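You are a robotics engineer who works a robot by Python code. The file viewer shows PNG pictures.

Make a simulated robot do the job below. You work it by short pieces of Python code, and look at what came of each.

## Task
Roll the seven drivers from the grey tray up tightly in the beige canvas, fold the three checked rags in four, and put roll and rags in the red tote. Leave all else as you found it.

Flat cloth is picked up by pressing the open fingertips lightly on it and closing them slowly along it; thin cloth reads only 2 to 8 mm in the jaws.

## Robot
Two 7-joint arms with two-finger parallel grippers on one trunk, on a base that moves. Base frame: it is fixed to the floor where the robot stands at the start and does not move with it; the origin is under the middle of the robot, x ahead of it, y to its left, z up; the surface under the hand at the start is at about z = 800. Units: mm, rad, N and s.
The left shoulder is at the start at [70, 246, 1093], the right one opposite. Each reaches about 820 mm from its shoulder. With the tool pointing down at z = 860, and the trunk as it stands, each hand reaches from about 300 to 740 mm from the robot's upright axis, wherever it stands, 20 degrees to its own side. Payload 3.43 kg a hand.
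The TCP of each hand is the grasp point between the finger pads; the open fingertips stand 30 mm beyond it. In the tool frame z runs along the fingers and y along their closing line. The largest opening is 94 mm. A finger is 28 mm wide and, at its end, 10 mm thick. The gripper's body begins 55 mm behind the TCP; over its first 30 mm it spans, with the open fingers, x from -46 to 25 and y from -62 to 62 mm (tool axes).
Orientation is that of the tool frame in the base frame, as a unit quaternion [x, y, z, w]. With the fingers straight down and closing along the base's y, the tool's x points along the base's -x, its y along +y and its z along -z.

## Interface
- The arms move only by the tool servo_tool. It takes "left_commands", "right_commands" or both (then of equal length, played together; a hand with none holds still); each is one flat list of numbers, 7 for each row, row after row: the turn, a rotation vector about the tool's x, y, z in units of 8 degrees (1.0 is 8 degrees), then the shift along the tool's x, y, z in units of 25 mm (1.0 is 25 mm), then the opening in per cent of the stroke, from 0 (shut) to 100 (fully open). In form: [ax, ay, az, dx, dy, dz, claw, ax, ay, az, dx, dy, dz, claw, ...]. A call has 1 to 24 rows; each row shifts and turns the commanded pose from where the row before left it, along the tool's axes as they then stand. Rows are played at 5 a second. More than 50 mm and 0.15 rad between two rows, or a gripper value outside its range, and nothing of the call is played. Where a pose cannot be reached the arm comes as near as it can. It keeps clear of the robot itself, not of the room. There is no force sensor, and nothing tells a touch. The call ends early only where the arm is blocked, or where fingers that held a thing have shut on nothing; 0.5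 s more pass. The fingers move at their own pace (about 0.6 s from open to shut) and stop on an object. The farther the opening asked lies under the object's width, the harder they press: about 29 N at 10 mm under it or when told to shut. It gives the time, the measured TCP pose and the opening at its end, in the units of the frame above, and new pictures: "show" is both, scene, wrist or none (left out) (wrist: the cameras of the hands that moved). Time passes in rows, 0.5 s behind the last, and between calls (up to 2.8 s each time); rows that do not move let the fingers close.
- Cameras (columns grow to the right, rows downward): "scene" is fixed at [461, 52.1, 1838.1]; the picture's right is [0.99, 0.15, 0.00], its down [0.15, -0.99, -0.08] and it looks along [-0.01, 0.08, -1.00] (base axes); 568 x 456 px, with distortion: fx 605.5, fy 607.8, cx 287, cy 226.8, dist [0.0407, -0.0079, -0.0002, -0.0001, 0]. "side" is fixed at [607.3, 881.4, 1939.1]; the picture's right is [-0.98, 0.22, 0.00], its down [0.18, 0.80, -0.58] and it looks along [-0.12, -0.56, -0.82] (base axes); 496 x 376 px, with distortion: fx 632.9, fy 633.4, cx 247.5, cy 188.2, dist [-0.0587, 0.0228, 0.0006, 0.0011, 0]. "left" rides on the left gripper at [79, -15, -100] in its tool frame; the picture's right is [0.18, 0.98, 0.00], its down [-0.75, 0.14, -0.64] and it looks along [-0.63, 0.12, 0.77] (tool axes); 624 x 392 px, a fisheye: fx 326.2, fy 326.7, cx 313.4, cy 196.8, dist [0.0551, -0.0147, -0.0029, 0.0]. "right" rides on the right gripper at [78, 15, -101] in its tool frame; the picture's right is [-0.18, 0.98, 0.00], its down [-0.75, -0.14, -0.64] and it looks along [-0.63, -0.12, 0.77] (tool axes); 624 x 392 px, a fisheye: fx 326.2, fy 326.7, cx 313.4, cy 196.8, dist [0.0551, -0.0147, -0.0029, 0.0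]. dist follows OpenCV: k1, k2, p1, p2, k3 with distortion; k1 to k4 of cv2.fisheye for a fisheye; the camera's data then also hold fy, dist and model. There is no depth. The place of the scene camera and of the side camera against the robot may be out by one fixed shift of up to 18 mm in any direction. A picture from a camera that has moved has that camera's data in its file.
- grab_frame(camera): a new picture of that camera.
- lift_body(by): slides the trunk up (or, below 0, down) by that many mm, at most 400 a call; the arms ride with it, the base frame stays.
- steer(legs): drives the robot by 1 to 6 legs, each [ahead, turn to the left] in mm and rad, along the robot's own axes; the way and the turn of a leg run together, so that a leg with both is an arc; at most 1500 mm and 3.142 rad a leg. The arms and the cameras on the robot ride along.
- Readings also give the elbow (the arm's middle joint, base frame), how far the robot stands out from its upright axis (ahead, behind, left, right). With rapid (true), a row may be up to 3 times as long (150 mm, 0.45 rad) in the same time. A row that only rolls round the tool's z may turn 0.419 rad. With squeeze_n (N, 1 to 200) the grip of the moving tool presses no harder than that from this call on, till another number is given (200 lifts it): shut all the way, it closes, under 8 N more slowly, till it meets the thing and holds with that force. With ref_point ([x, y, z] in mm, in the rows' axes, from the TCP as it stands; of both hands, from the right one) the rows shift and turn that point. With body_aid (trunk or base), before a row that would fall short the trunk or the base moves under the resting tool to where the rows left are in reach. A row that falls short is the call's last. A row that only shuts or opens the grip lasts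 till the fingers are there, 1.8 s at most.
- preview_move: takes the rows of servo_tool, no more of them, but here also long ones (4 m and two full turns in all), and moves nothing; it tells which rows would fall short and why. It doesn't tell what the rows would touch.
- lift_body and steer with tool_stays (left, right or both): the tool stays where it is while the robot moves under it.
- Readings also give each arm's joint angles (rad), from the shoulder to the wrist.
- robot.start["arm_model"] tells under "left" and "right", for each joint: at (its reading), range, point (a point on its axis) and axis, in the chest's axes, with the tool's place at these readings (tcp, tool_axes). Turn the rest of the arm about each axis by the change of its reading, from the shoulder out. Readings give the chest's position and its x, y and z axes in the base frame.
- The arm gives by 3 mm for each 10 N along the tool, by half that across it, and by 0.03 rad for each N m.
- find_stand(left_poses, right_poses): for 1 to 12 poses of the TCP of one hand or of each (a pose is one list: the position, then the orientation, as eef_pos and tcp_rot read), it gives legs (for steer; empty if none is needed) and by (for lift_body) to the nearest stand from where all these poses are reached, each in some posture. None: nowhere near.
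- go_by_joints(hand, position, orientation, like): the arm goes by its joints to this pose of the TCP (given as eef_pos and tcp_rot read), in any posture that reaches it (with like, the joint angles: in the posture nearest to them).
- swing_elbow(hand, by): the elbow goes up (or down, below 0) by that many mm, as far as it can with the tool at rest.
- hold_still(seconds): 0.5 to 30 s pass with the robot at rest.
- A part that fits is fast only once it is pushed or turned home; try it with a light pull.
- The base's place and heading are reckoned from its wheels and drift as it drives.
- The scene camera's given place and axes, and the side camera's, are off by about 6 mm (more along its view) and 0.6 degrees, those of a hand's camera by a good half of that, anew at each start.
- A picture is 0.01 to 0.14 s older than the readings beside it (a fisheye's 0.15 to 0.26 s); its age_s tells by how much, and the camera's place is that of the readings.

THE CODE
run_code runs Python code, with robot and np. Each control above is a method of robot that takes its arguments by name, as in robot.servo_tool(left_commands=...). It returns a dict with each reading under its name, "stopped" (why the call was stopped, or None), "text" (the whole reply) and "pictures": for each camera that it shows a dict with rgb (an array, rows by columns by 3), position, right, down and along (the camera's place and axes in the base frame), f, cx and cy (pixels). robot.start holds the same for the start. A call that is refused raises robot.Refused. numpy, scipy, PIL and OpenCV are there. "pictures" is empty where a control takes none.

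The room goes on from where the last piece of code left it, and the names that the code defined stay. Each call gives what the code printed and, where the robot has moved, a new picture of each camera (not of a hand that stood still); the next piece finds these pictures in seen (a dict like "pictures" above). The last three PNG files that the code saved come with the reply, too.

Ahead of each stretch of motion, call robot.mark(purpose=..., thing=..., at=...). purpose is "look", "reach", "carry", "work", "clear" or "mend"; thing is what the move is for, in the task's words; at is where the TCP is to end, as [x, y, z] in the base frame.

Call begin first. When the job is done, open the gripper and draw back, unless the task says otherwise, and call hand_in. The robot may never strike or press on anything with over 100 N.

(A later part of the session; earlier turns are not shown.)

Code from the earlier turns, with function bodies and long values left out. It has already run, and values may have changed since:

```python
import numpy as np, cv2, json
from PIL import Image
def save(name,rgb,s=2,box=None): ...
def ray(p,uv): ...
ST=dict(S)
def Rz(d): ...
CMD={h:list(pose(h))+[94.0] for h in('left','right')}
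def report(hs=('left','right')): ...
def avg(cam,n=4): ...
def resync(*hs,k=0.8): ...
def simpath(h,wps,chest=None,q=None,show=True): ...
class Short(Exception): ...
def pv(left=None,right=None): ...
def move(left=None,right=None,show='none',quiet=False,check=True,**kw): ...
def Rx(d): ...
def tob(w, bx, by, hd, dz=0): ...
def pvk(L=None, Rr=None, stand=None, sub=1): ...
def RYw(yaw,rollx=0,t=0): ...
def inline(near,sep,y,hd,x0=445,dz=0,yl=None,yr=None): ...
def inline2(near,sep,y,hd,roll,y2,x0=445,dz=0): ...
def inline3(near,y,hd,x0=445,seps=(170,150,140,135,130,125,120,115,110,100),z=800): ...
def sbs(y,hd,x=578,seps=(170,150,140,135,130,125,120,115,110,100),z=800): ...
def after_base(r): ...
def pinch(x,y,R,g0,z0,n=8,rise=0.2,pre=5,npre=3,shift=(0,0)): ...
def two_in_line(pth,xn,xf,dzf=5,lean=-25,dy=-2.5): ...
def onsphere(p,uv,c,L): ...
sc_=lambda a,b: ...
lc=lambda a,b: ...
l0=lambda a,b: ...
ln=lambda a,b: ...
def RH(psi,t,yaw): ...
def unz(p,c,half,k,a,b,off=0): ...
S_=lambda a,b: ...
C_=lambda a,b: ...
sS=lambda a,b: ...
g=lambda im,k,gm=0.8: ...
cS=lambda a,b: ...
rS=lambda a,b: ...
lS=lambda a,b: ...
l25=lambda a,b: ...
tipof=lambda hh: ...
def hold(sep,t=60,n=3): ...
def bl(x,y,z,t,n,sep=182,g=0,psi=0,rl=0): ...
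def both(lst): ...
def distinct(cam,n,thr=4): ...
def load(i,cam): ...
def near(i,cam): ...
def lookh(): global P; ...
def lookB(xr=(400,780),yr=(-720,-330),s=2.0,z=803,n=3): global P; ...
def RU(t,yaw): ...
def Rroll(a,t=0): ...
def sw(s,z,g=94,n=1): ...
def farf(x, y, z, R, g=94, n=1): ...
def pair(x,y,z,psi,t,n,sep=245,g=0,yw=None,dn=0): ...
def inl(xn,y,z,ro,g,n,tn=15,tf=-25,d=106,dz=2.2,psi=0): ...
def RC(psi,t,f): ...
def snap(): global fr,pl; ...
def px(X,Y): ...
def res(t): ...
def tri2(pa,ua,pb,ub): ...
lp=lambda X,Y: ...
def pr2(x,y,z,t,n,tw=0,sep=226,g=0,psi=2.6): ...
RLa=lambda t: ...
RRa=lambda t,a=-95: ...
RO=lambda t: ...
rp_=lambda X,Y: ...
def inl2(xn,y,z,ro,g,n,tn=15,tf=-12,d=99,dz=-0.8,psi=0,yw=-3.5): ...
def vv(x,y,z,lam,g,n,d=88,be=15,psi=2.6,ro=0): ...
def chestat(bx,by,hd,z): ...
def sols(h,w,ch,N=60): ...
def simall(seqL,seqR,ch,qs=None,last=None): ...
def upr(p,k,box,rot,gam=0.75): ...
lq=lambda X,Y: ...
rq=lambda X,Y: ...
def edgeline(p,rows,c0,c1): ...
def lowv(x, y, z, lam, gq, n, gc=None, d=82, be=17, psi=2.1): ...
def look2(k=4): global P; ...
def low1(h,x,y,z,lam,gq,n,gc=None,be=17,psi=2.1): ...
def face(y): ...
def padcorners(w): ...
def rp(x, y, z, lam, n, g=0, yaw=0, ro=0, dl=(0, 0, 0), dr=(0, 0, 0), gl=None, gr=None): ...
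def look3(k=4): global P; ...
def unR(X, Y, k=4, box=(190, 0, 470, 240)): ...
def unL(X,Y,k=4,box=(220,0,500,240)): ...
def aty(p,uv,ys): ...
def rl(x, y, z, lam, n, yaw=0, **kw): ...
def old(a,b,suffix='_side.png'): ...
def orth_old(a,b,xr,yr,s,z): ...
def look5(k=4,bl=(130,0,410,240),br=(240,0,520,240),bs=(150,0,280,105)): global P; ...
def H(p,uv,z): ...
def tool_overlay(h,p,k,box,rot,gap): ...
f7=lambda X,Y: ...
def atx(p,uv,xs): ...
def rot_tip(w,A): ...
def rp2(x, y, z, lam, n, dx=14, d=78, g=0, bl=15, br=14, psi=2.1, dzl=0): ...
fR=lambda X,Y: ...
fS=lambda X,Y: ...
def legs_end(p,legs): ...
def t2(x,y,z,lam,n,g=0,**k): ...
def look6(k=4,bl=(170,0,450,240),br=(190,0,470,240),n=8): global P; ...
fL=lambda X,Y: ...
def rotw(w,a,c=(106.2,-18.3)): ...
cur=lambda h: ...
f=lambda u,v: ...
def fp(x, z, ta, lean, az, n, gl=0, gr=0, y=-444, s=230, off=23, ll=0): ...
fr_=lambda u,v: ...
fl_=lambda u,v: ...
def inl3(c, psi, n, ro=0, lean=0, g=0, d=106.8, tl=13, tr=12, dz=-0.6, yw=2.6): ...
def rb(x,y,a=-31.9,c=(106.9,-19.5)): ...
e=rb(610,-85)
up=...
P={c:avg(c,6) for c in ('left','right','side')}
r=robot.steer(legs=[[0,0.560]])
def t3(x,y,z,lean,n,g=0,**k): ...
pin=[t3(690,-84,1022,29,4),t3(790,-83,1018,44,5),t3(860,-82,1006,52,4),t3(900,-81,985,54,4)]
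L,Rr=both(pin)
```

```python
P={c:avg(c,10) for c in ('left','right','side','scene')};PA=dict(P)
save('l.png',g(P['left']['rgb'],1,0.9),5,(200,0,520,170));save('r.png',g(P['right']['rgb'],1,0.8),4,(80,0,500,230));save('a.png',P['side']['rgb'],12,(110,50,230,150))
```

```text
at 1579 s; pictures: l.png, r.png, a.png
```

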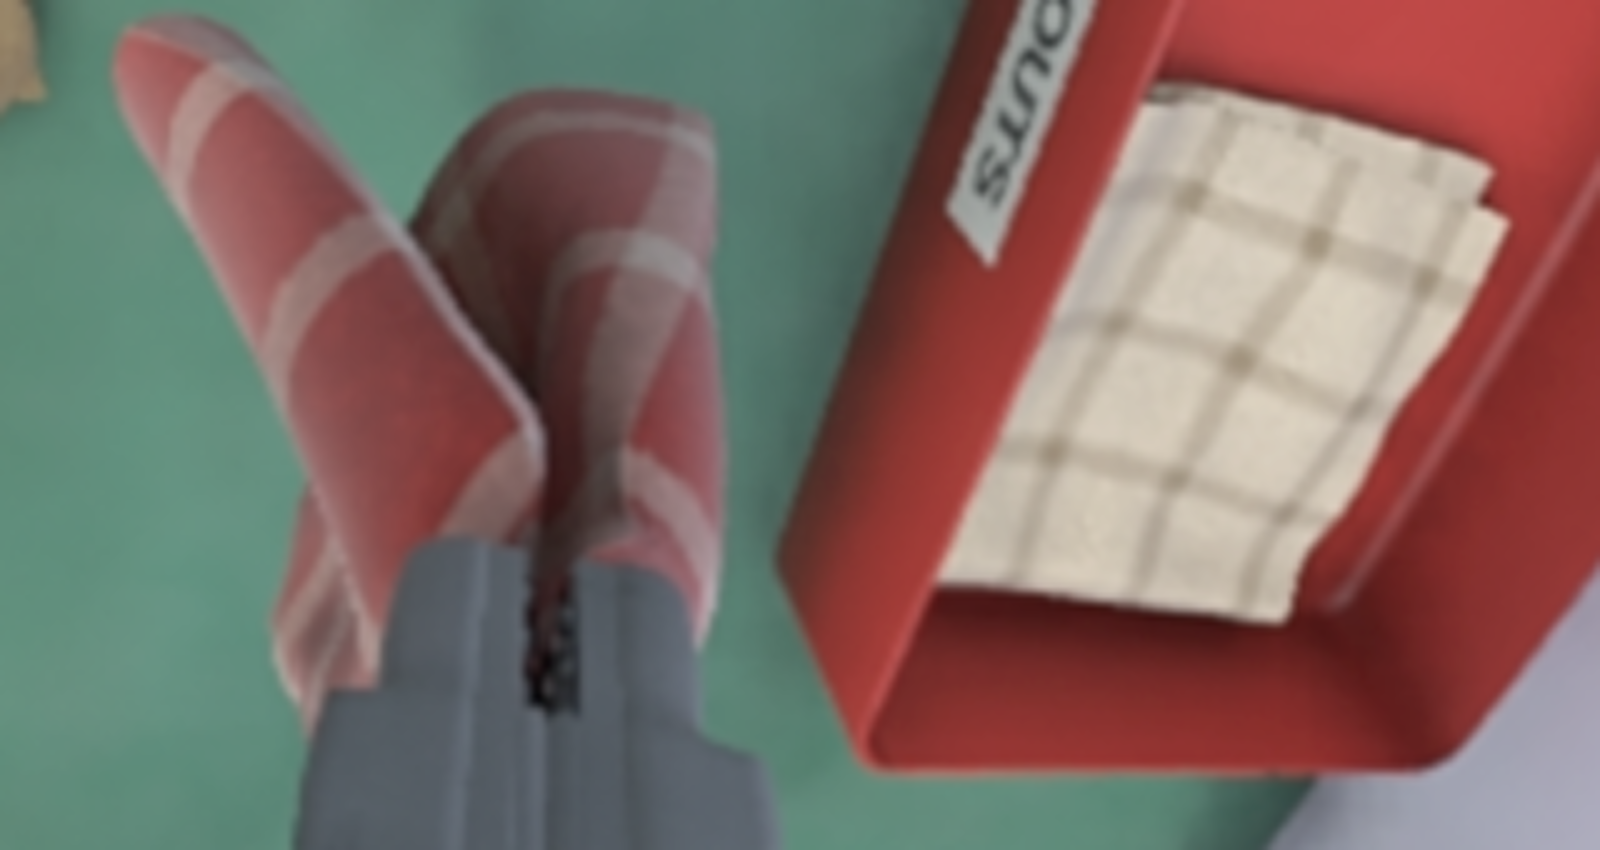

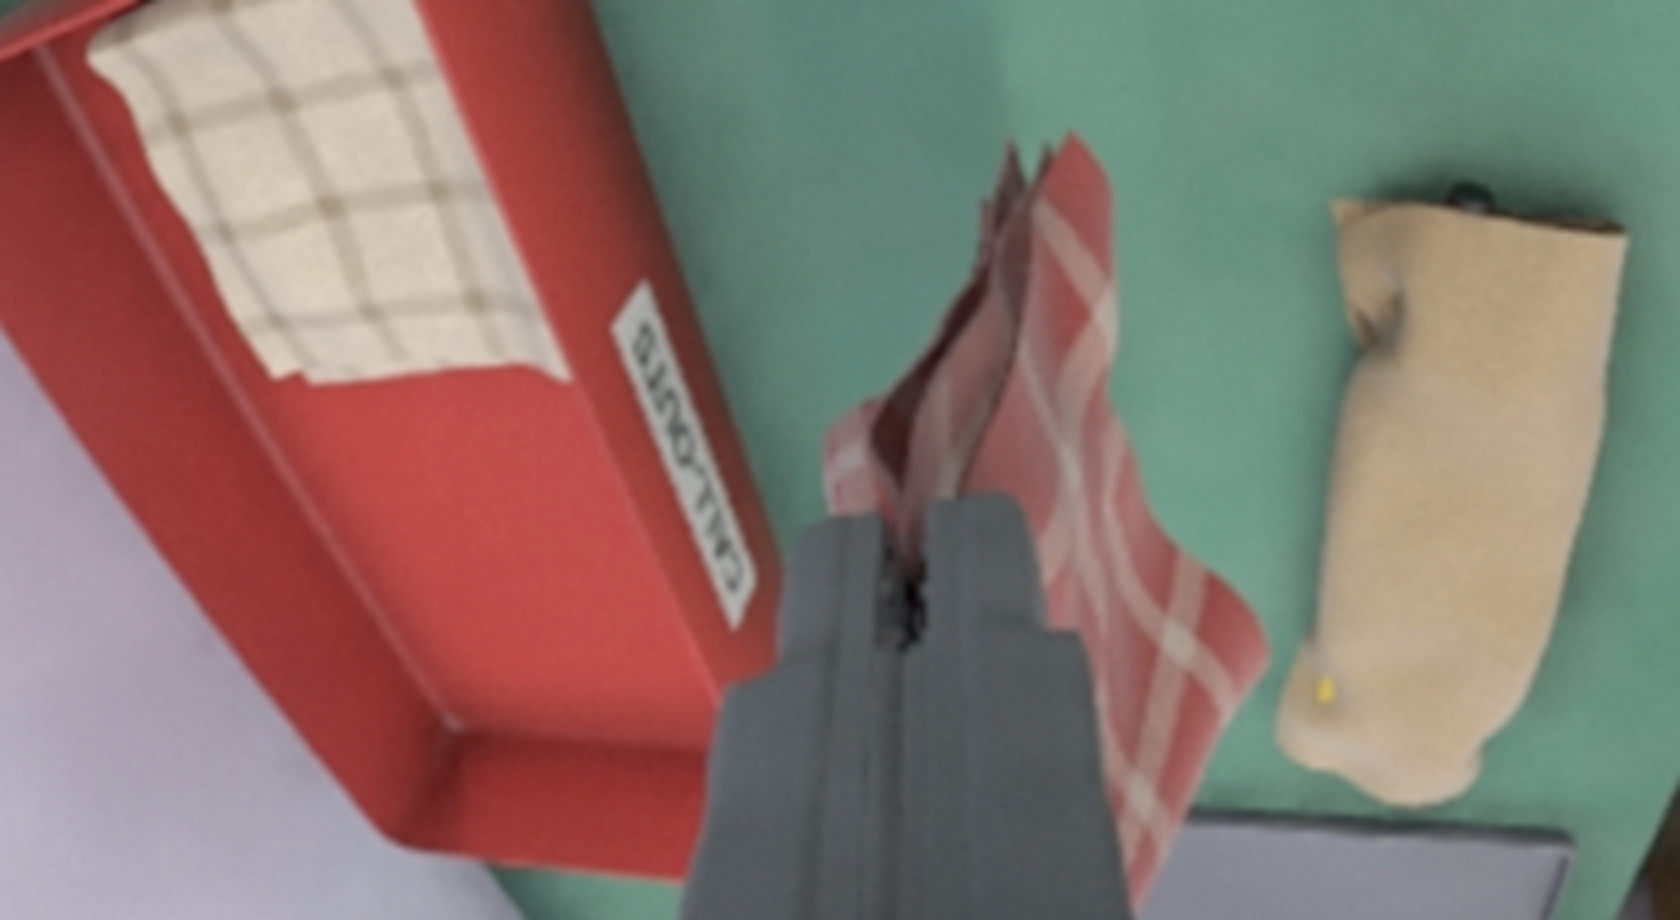

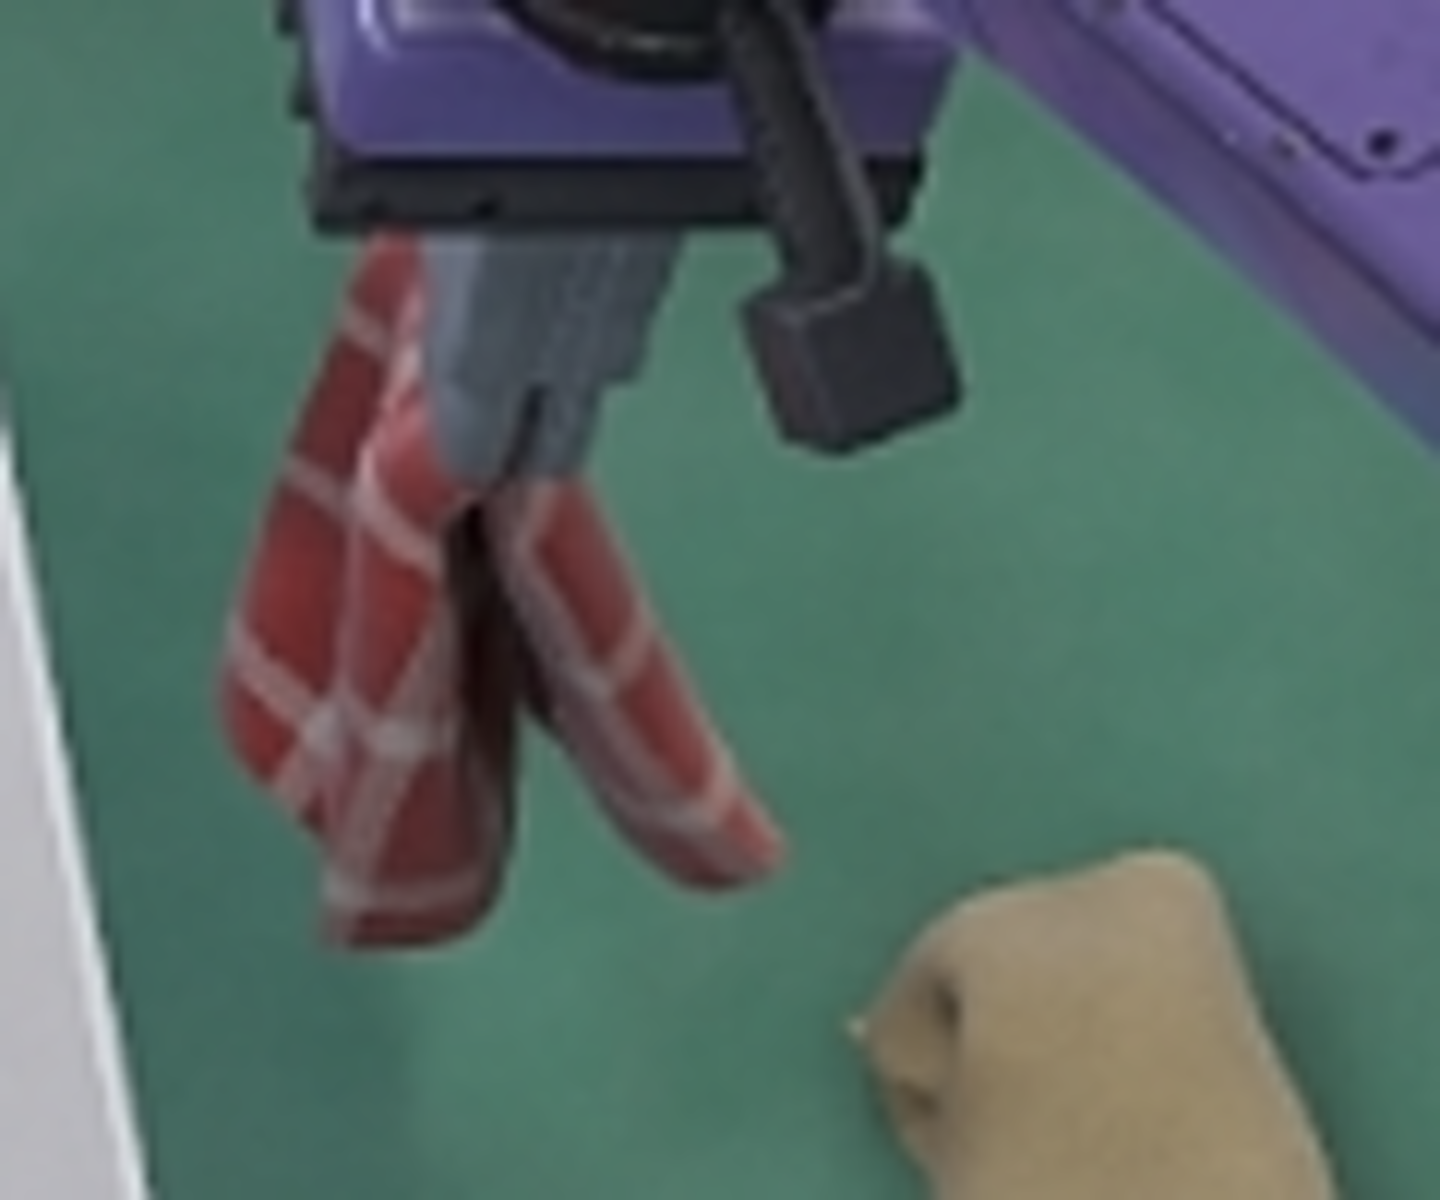

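```python
fl=lambda u,v:(200+u/5-0.5,v/5-0.5);fr2=lambda u,v:(80+u/4-0.5,v/4-0.5);fs=lambda u,v:(110+u/12-0.5,50+v/12-0.5)
for a,b in [((1318,243),(368,311)),((1240,357),(330,206)),((1175,478),(281,100)),((1190,197),(468,302)),((1118,322),(435,190)),((1055,452),(388,78)),((1422,280),(272,326)),((1508,220),(275,376)),((1285,622),(90,58))]:
    print('cream',tri2(P['left'],fl(*a),P['right'],fr2(*b)))
print('near-left end',tri2(P['left'],fl(125,45),P['side'],fs(785,855)))
print('far-left end',tri2(P['left'],fl(705,112),P['side'],fs(330,940)))
print('far-left loop',tri2(P['left'],fl(520,92),P['side'],fs(490,915)))
from scipy.optimize import brentq
def onray(p,uv,o,Lh):
    d=ray(p,np.array([uv],float))[0];c=np.array(p['position']);t=brentq(lambda t:np.linalg.norm(c+d*t-o)-Lh,170,500);return np.round(c+d*t)
for uv in [(1072,130),(1048,148),(1011,142),(988,200)]: print('right corner',onray(P['right'],fr2(*uv),tipof('right'),122))
print('near bulge',onray(P['right'],fr2(1268,650),(tipof('right')+tipof('left'))/2+[0,20,0],120))
```

```text
cream (array([859.1, -43.8, 818. ]), np.float64(3.3))
cream (array([858.4, -82.2, 814.6]), np.float64(3.6))
cream (array([ 857.4, -121.5,  817.1]), np.float64(3.4))
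cream (array([819.9, -42.9, 814.7]), np.float64(5.4))
cream (array([819.4, -81.6, 811.3]), np.float64(3.8))
cream (array([ 818.3, -121.2,  814.4]), np.float64(3.9))
cream (array([897. , -44.2, 821.7]), np.float64(6.6))
cream (array([913.2, -20.5, 819.3]), np.float64(2.7))
cream (array([ 910.4, -154.6,  832.2]), np.float64(1.5))
near-left end (array([568.3,   2.7, 942.2]), np.float64(5.2))
far-left end (array([645. ,  -2.1, 932.8]), np.float64(2.3))
far-left loop (array([618.3,  -1. , 935.3]), np.float64(1.3))
right corner [ 615. -131.  898.]
right corner [ 620. -127.  898.]
right corner [ 627. -129.  899.]
right corner [ 632. -117.  900.]
near bulge [573. -14. 915.]
at 1579 s; pictures: none, as the robot has not moved
```

```python
pin=[t3(690,-82,1022,29,4),t3(790,-83,1017,44,5),t3(860,-84,1002,54,4),t3(905,-84,975,60,4)]
L,Rr=both(pin)
try: move(left=L,right=Rr)
except Short as ex: print(ex)
look6(4,(150,0,480,230),(170,0,500,230))
print(tipof('left'),tipof('right'))
```

```text
rows 17 t 1582.8
left pos [877.1 -25.5 989.3] err [ 0.2 -0.4 -0. ] angerr 0.005 gap 2.7 q [1.976, 0.016, 0.99, 0.925, -1.581, -0.677, -0.236] elbow [449.0, 212.0, 1119.0]
right pos [ 882.7 -144.3  989.6] err [ 0.3  0.5 -0.4] angerr 0.003 gap 3.4 q [1.349, 0.433, 2.152, 1.194, 0.501, 1.098, 1.805] elbow [454.0, -360.0, 976.0]
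[902.63227737 -31.09724301 974.57676384] [ 907.7419535  -136.81071568  974.87549032]
at 1584 s; pictures: scene, right, left, side, c.png
```

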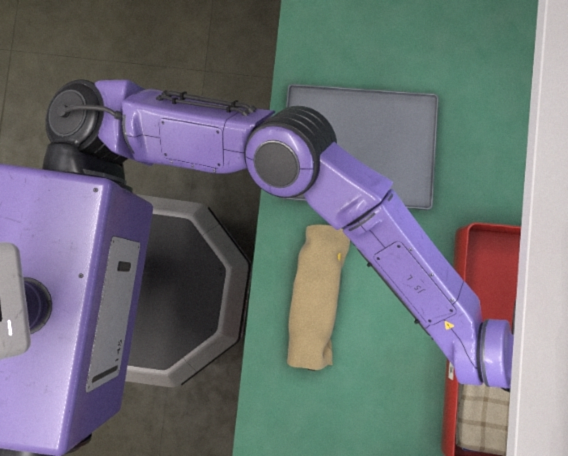

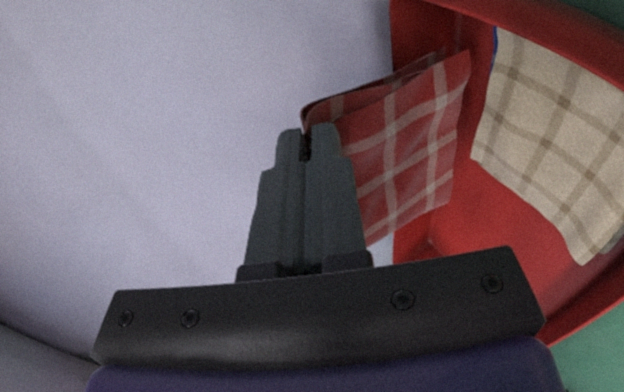

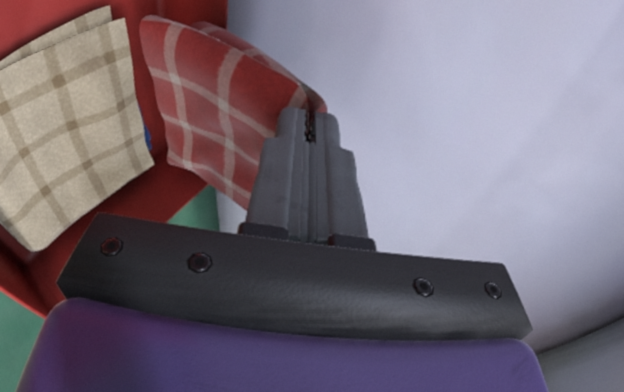

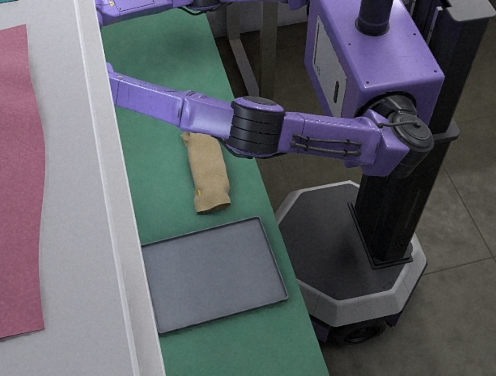

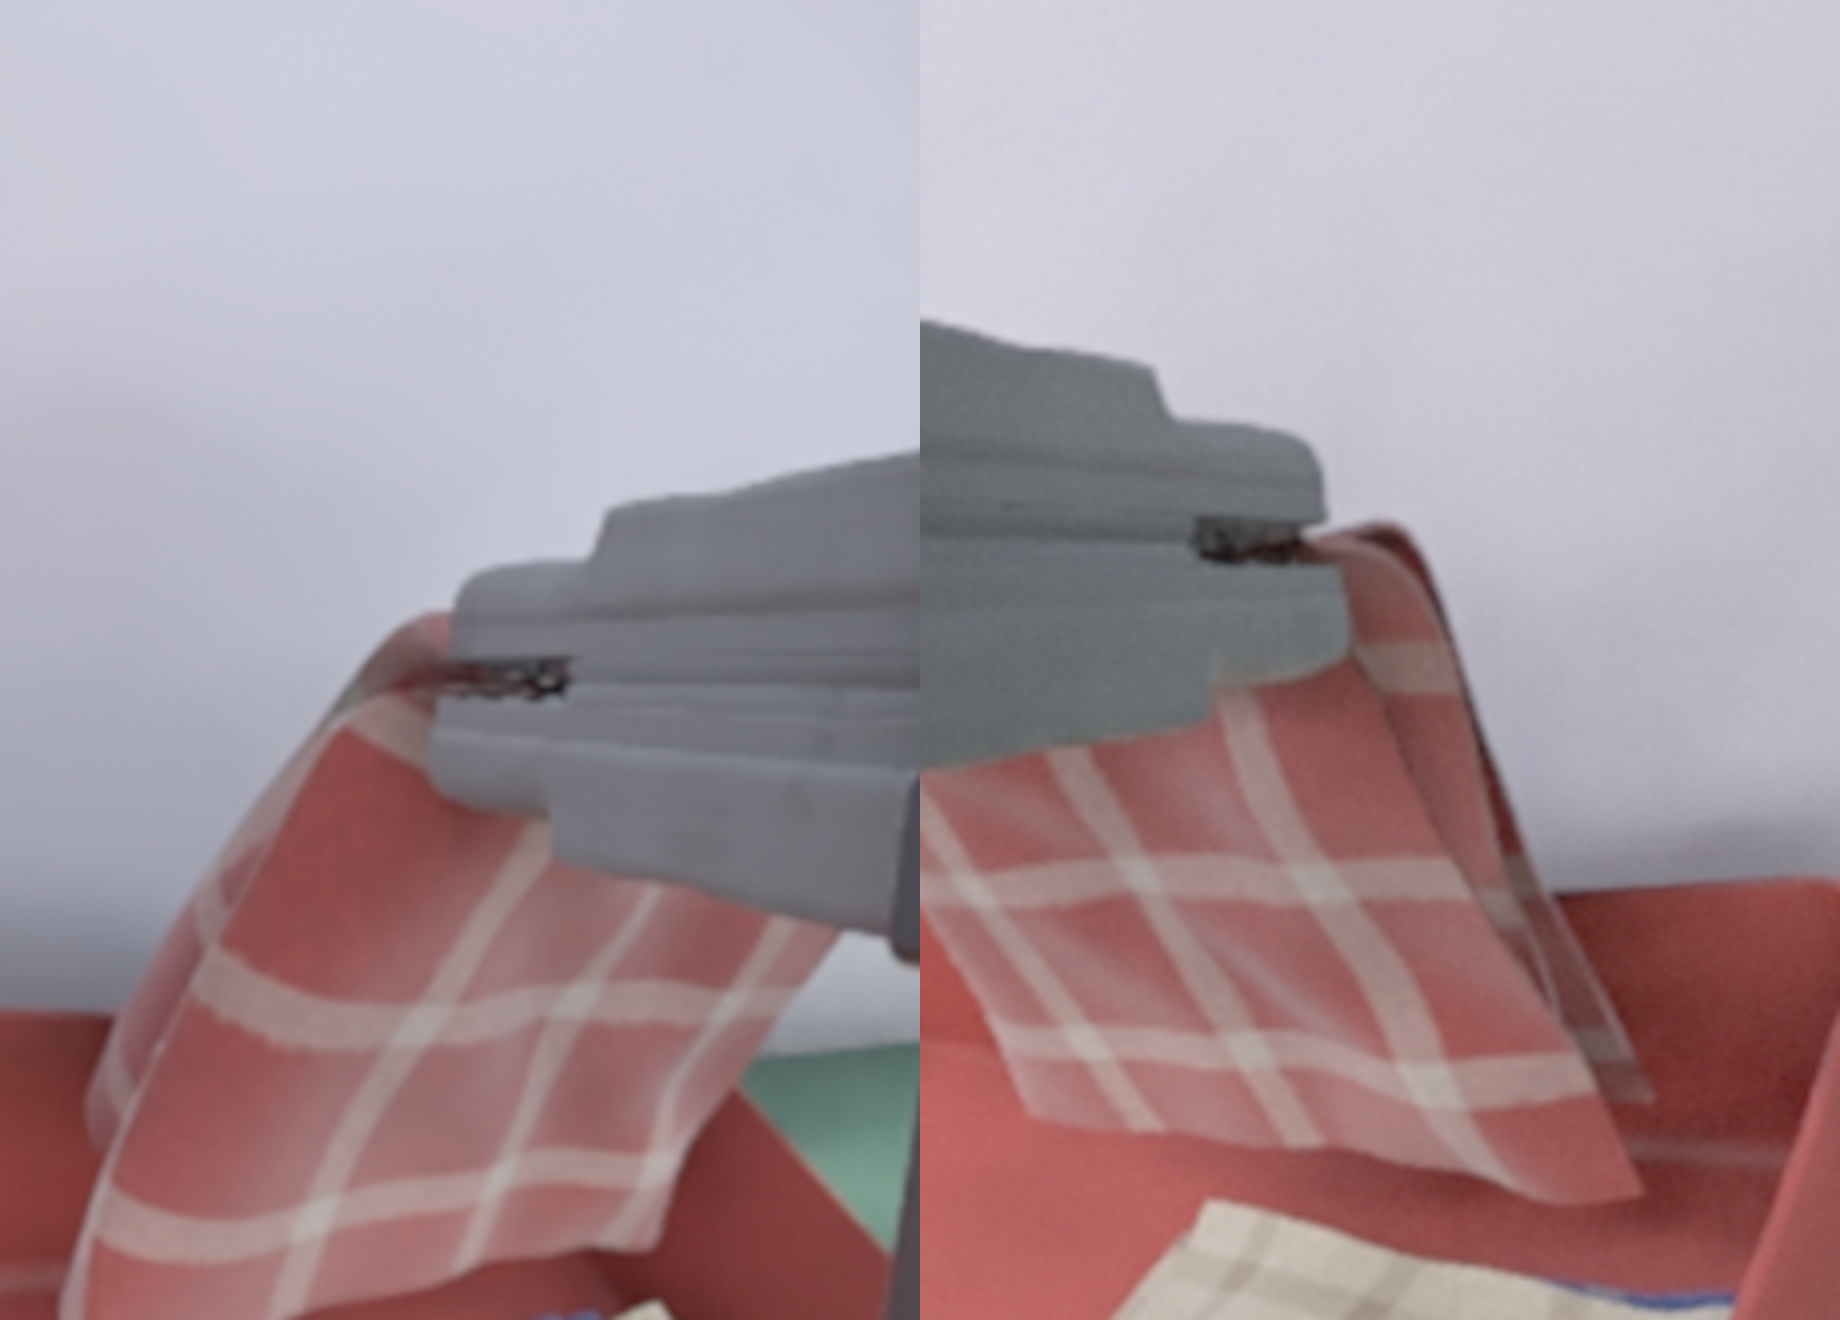

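```python
def cl(X,Y,k=4,b=(150,0,480,230)): return (b[2]-Y/k-0.5,b[1]+X/k-0.5)
def cr(X,Y,k=4,b=(170,0,500,230),off=920): return (b[0]+Y/k-0.5,b[3]-(X-off)/k-0.5)
for a,b in [((315,1222),(1085,1043)),((492,1183),(1250,1052)),((655,1165),(1430,1085)),((420,1022),(968,888)),((578,1000),(1138,875)),((725,1005),(1315,883)),((655,1250),(1643,1195)),((462,1268),(1305,1145)),((620,1245),(1500,1180))]:
    print(tri2(P['left'],cl(*a),P['right'],cr(*b)))
print(tri2(P['left'],(143,20),P['right'],cr(1030,1112)))
```

```text
(array([900.4, -38.5, 887.1]), np.float64(3.1))
(array([907.2, -77.2, 884.6]), np.float64(3.2))
(array([ 907.1, -116.8,  884.4]), np.float64(2.3))
(array([900.4, -37.5, 927.4]), np.float64(2.1))
(array([910.1, -74.6, 923.6]), np.float64(2.3))
(array([ 911.6, -112.2,  921.7]), np.float64(2.3))
(array([ 911.1, -140.6,  853.6]), np.float64(7.3))
(array([904.5, -80. , 864. ]), np.float64(2.7))
(array([ 905.8, -120.7,  862.6]), np.float64(3.7))
(array([895.3,  -6.3, 866.2]), np.float64(0.9))
at 1584 s; pictures: none, as the robot has not moved
```

```python
resync('left','right',k=0.7)
lay=[t3(914,-82,951,59,3,tr=10),t3(912,-82,937,56,2,tr=9),t3(893,-82,932,50,2,tr=8),t3(872,-82,924,43,2,tr=7),t3(850,-82,908,36,3,tr=6)]
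lay2=[t3(830,-82,886,30,3,tr=6),t3(813,-82,860,25,3,tr=6),t3(803,-82,839,21,3,tr=6)]
print(pv(*both(lay+lay2)))
robot.mark(purpose='carry',thing='red checked rag',at=[790,-22,866])
L,Rr=both(lay)
try: move(left=L,right=Rr)
except Short as ex: print(ex)
look6(4,(150,0,480,230),(170,0,500,230))
```

```text
every row is in reach
rows 12 t 1587.7
left pos [830.3 -21.7 931.1] err [ 0.3  1.  -0.2] angerr 0.007 gap 2.7 q [1.89, 0.066, 1.154, 0.922, -1.143, -1.021, -0.438] elbow [456.0, 224.0, 1100.0]
right pos [ 835.3 -138.1  932.5] err [0.2 1.2 0.1] angerr 0.005 gap 3.4 q [1.442, 0.405, 1.998, 1.157, 0.567, 1.532, 1.738] elbow [460.0, -350.0, 997.0]
at 1588 s; pictures: scene, right, left, side, c.png
```

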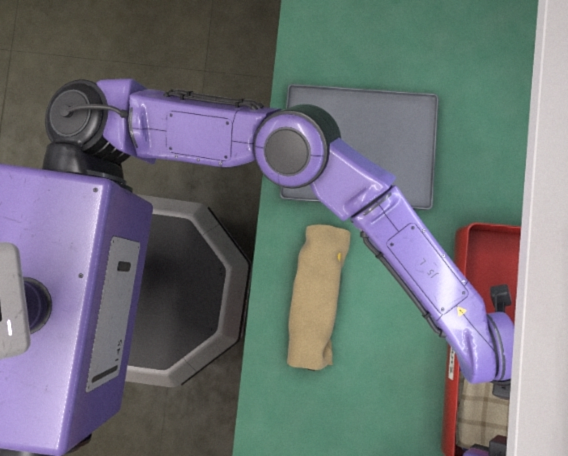

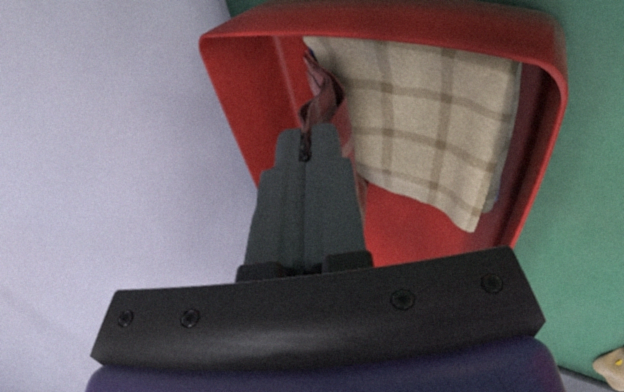

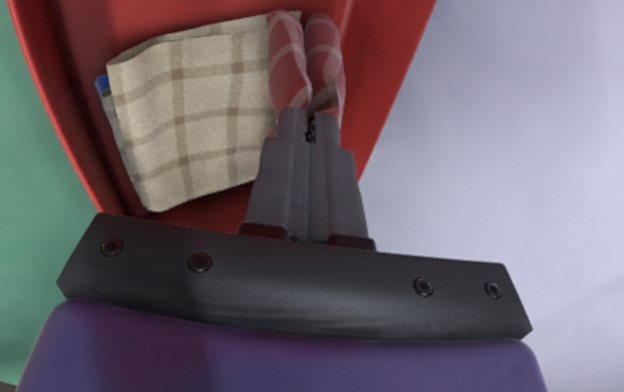

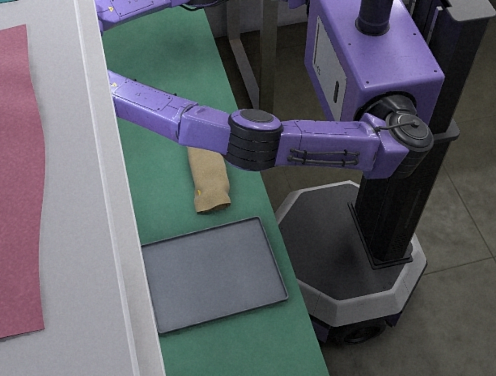

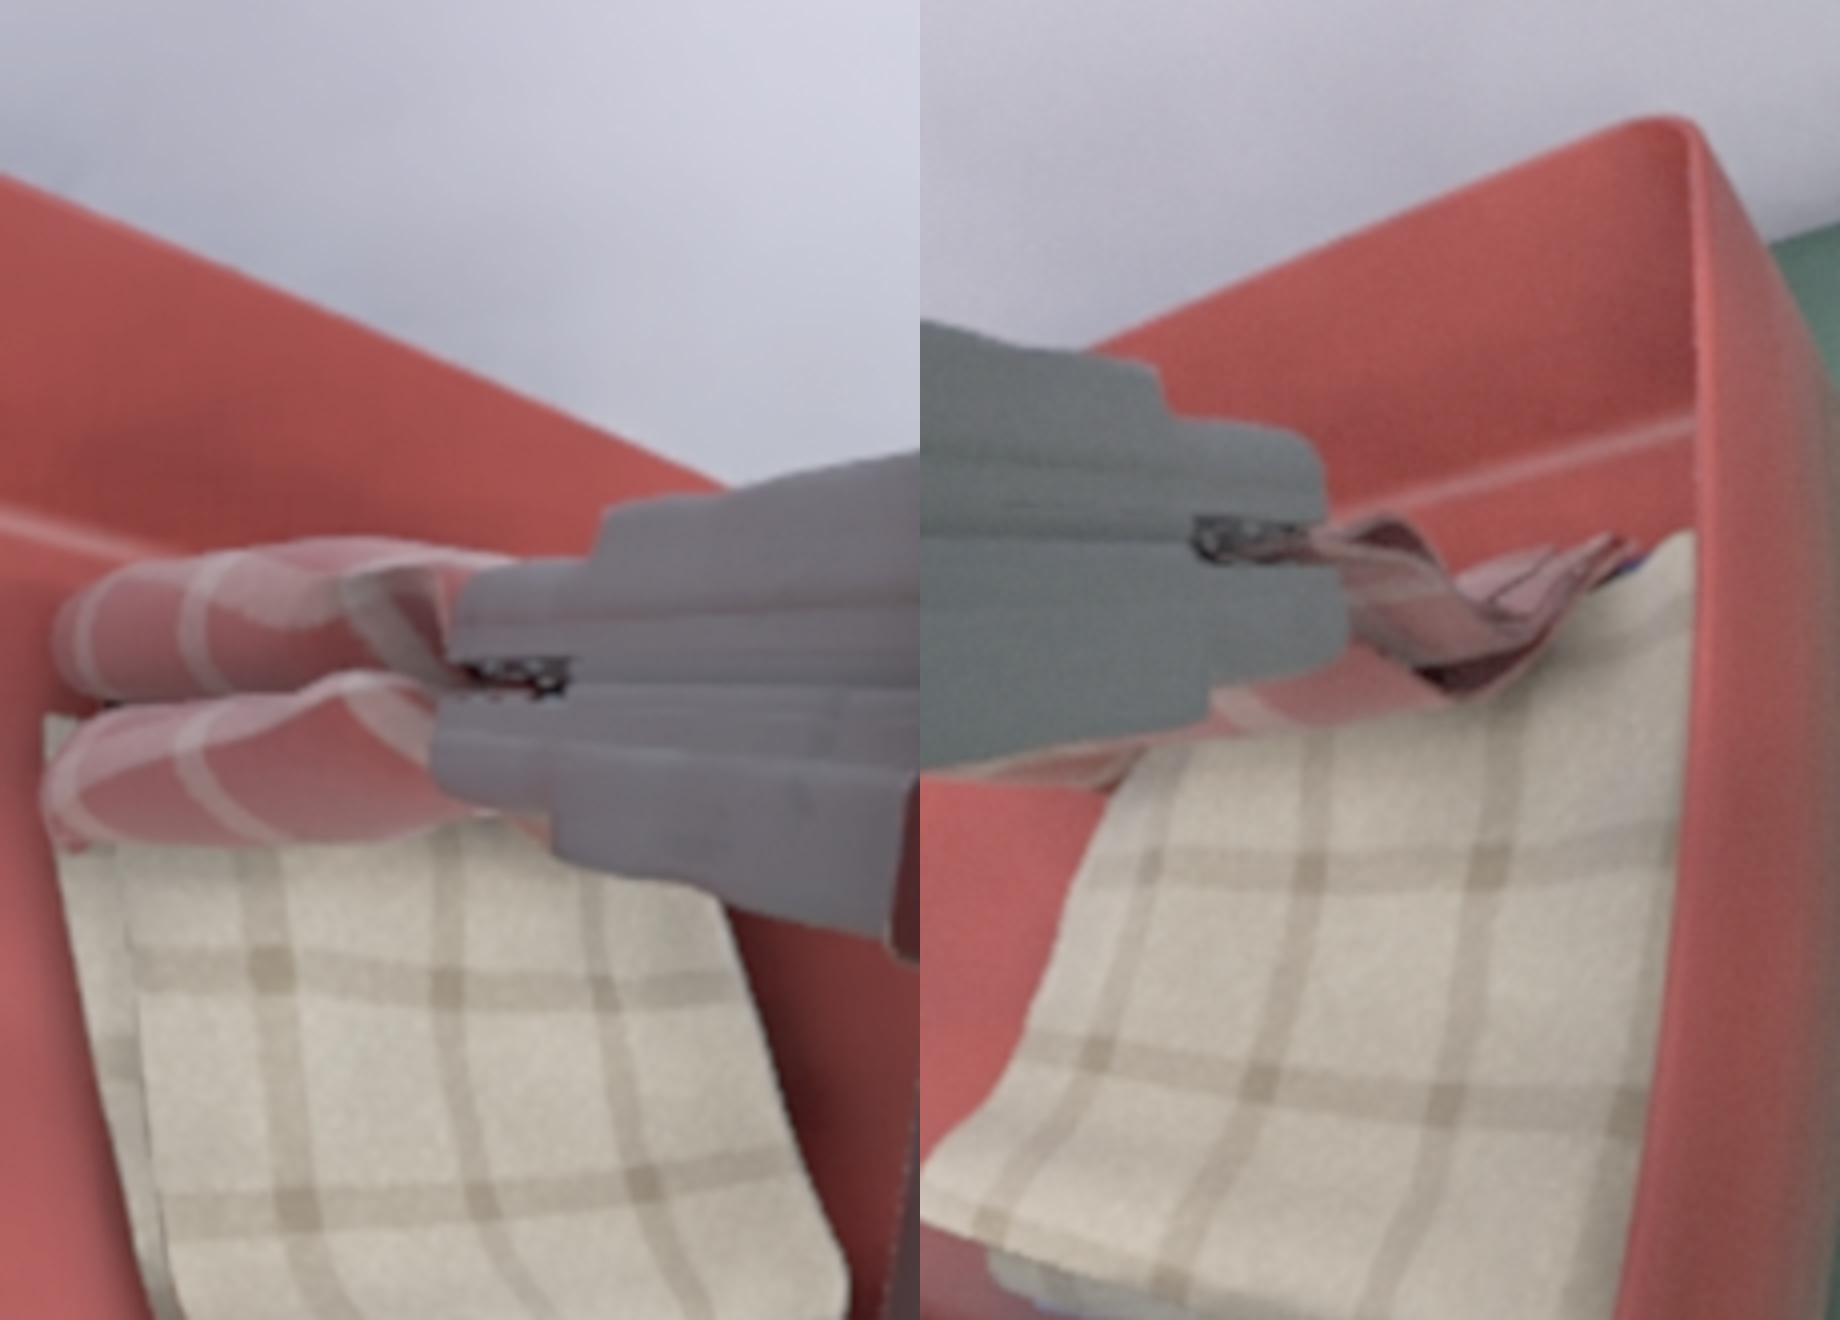

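```python
print('right rim',H(P['right'],cr(1695,500),879),H(P['right'],cr(1660,1000),879),'front rim',H(P['right'],(548,110),879),H(P['right'],(512,245),879))
L,Rr=both(lay2)
try: move(left=L,right=Rr)
except Short as ex: print(ex)
look6(4,(150,0,480,230),(170,0,500,230));print(tipof('left'),tipof('right'))
```

```text
right rim [876.0, -175.0, 879.0] [815.0, -178.0, 879.0] front rim [763.0, -165.0, 879.0] [753.0, -85.0, 879.0]
rows 9 t 1590.1
left pos [790.  -21.7 865.8] err [ 0.3  0.7 -0.2] angerr 0.007 gap 2.7 q [1.799, 0.082, 1.187, 0.932, -0.96, -1.182, -0.44] elbow [462.0, 228.0, 1075.0]
right pos [ 794.8 -138.2  866.9] err [-0.2  0.8 -0.3] angerr 0.004 gap 3.2 q [1.403, 0.415, 1.929, 1.159, 0.656, 1.695, 1.684] elbow [458.0, -352.0, 985.0]
[800.90535292 -27.95075283 838.56029797] [ 805.42700056 -134.57301645  839.08072881]
at 1590 s; pictures: scene, right, left, side, c.png
```

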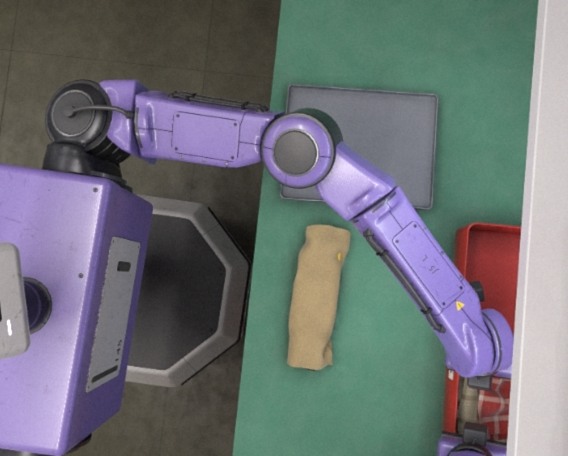

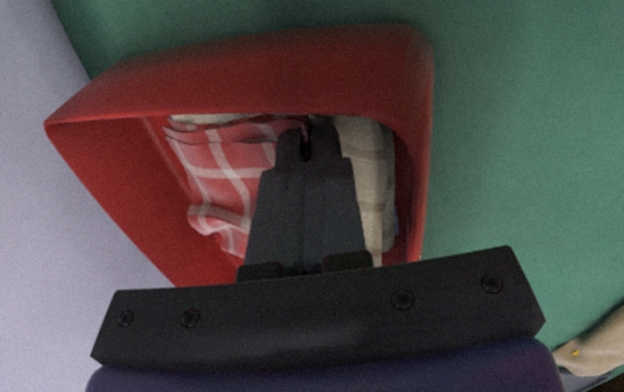

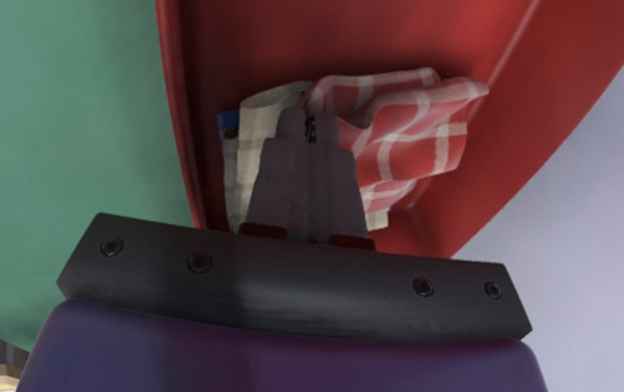

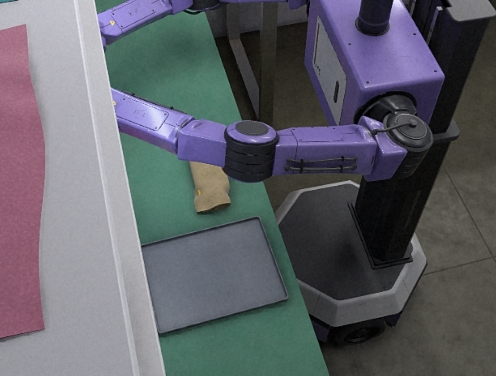

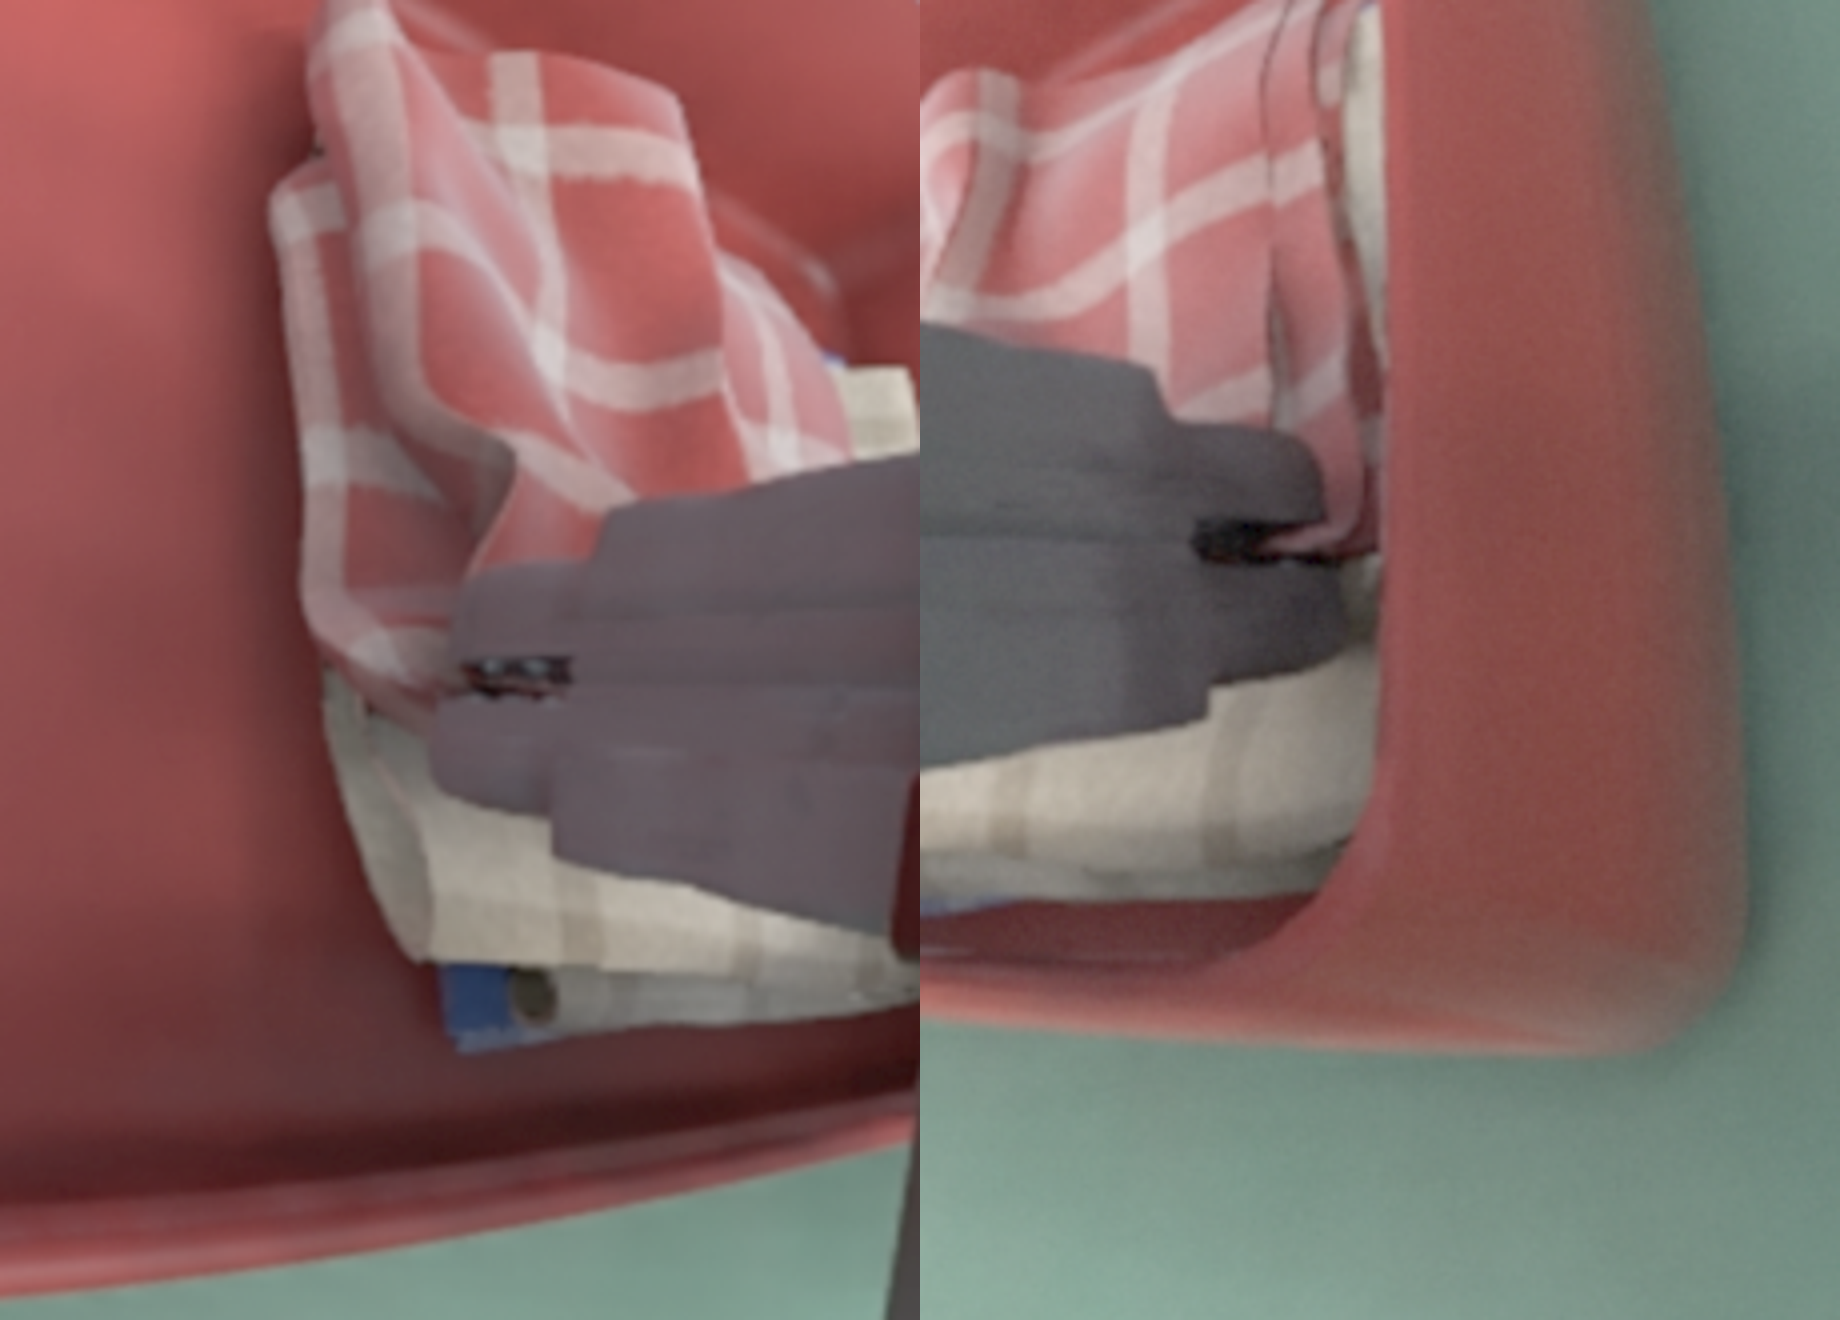

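```python
rel=[t3(804,-82,837,20,2,g=11,tr=6),t3(803.5,-82,838,20,2,g=16,tr=6),t3(796,-82,860,20,3,g=17,tr=6),t3(793,-82,895,20,3,g=24,tr=6),t3(788,-80,935,20,3,g=40,tr=6,d=112)]
L,Rr=both(rel)
robot.mark(purpose='clear',thing='red checked rag',at=[775,-18,962])
try: move(left=L,right=Rr)
except Short as ex: print(ex)
resync('left','right',k=1)
P={c:avg(c,8) for c in ('left','right','scene')}
save('l.png',g(P['left']['rgb'],1,0.75),4,(180,0,520,220));save('r.png',g(P['right']['rgb'],1,0.65),4,(120,0,460,220));save('a.png',P['scene']['rgb'],6,(420,300,540,456))
```

```text
rows 13 t 1593.4
left pos [775.  -16.9 961.8] err [-0.1  0.9 -0.4] angerr 0.002 gap 39.7 q [1.948, 0.106, 1.255, 0.939, -0.803, -1.396, -0.387] elbow [449.0, 234.0, 1118.0]
right pos [ 781.  -138.8  962.7] err [ 0.4  0.8 -0.6] angerr 0.004 gap 40.5 q [1.599, 0.414, 1.906, 1.145, 0.705, 1.888, 1.606] elbow [460.0, -351.0, 1037.0]
at 1593 s; pictures: scene, right, left, side, l.png, r.png, a.png
```

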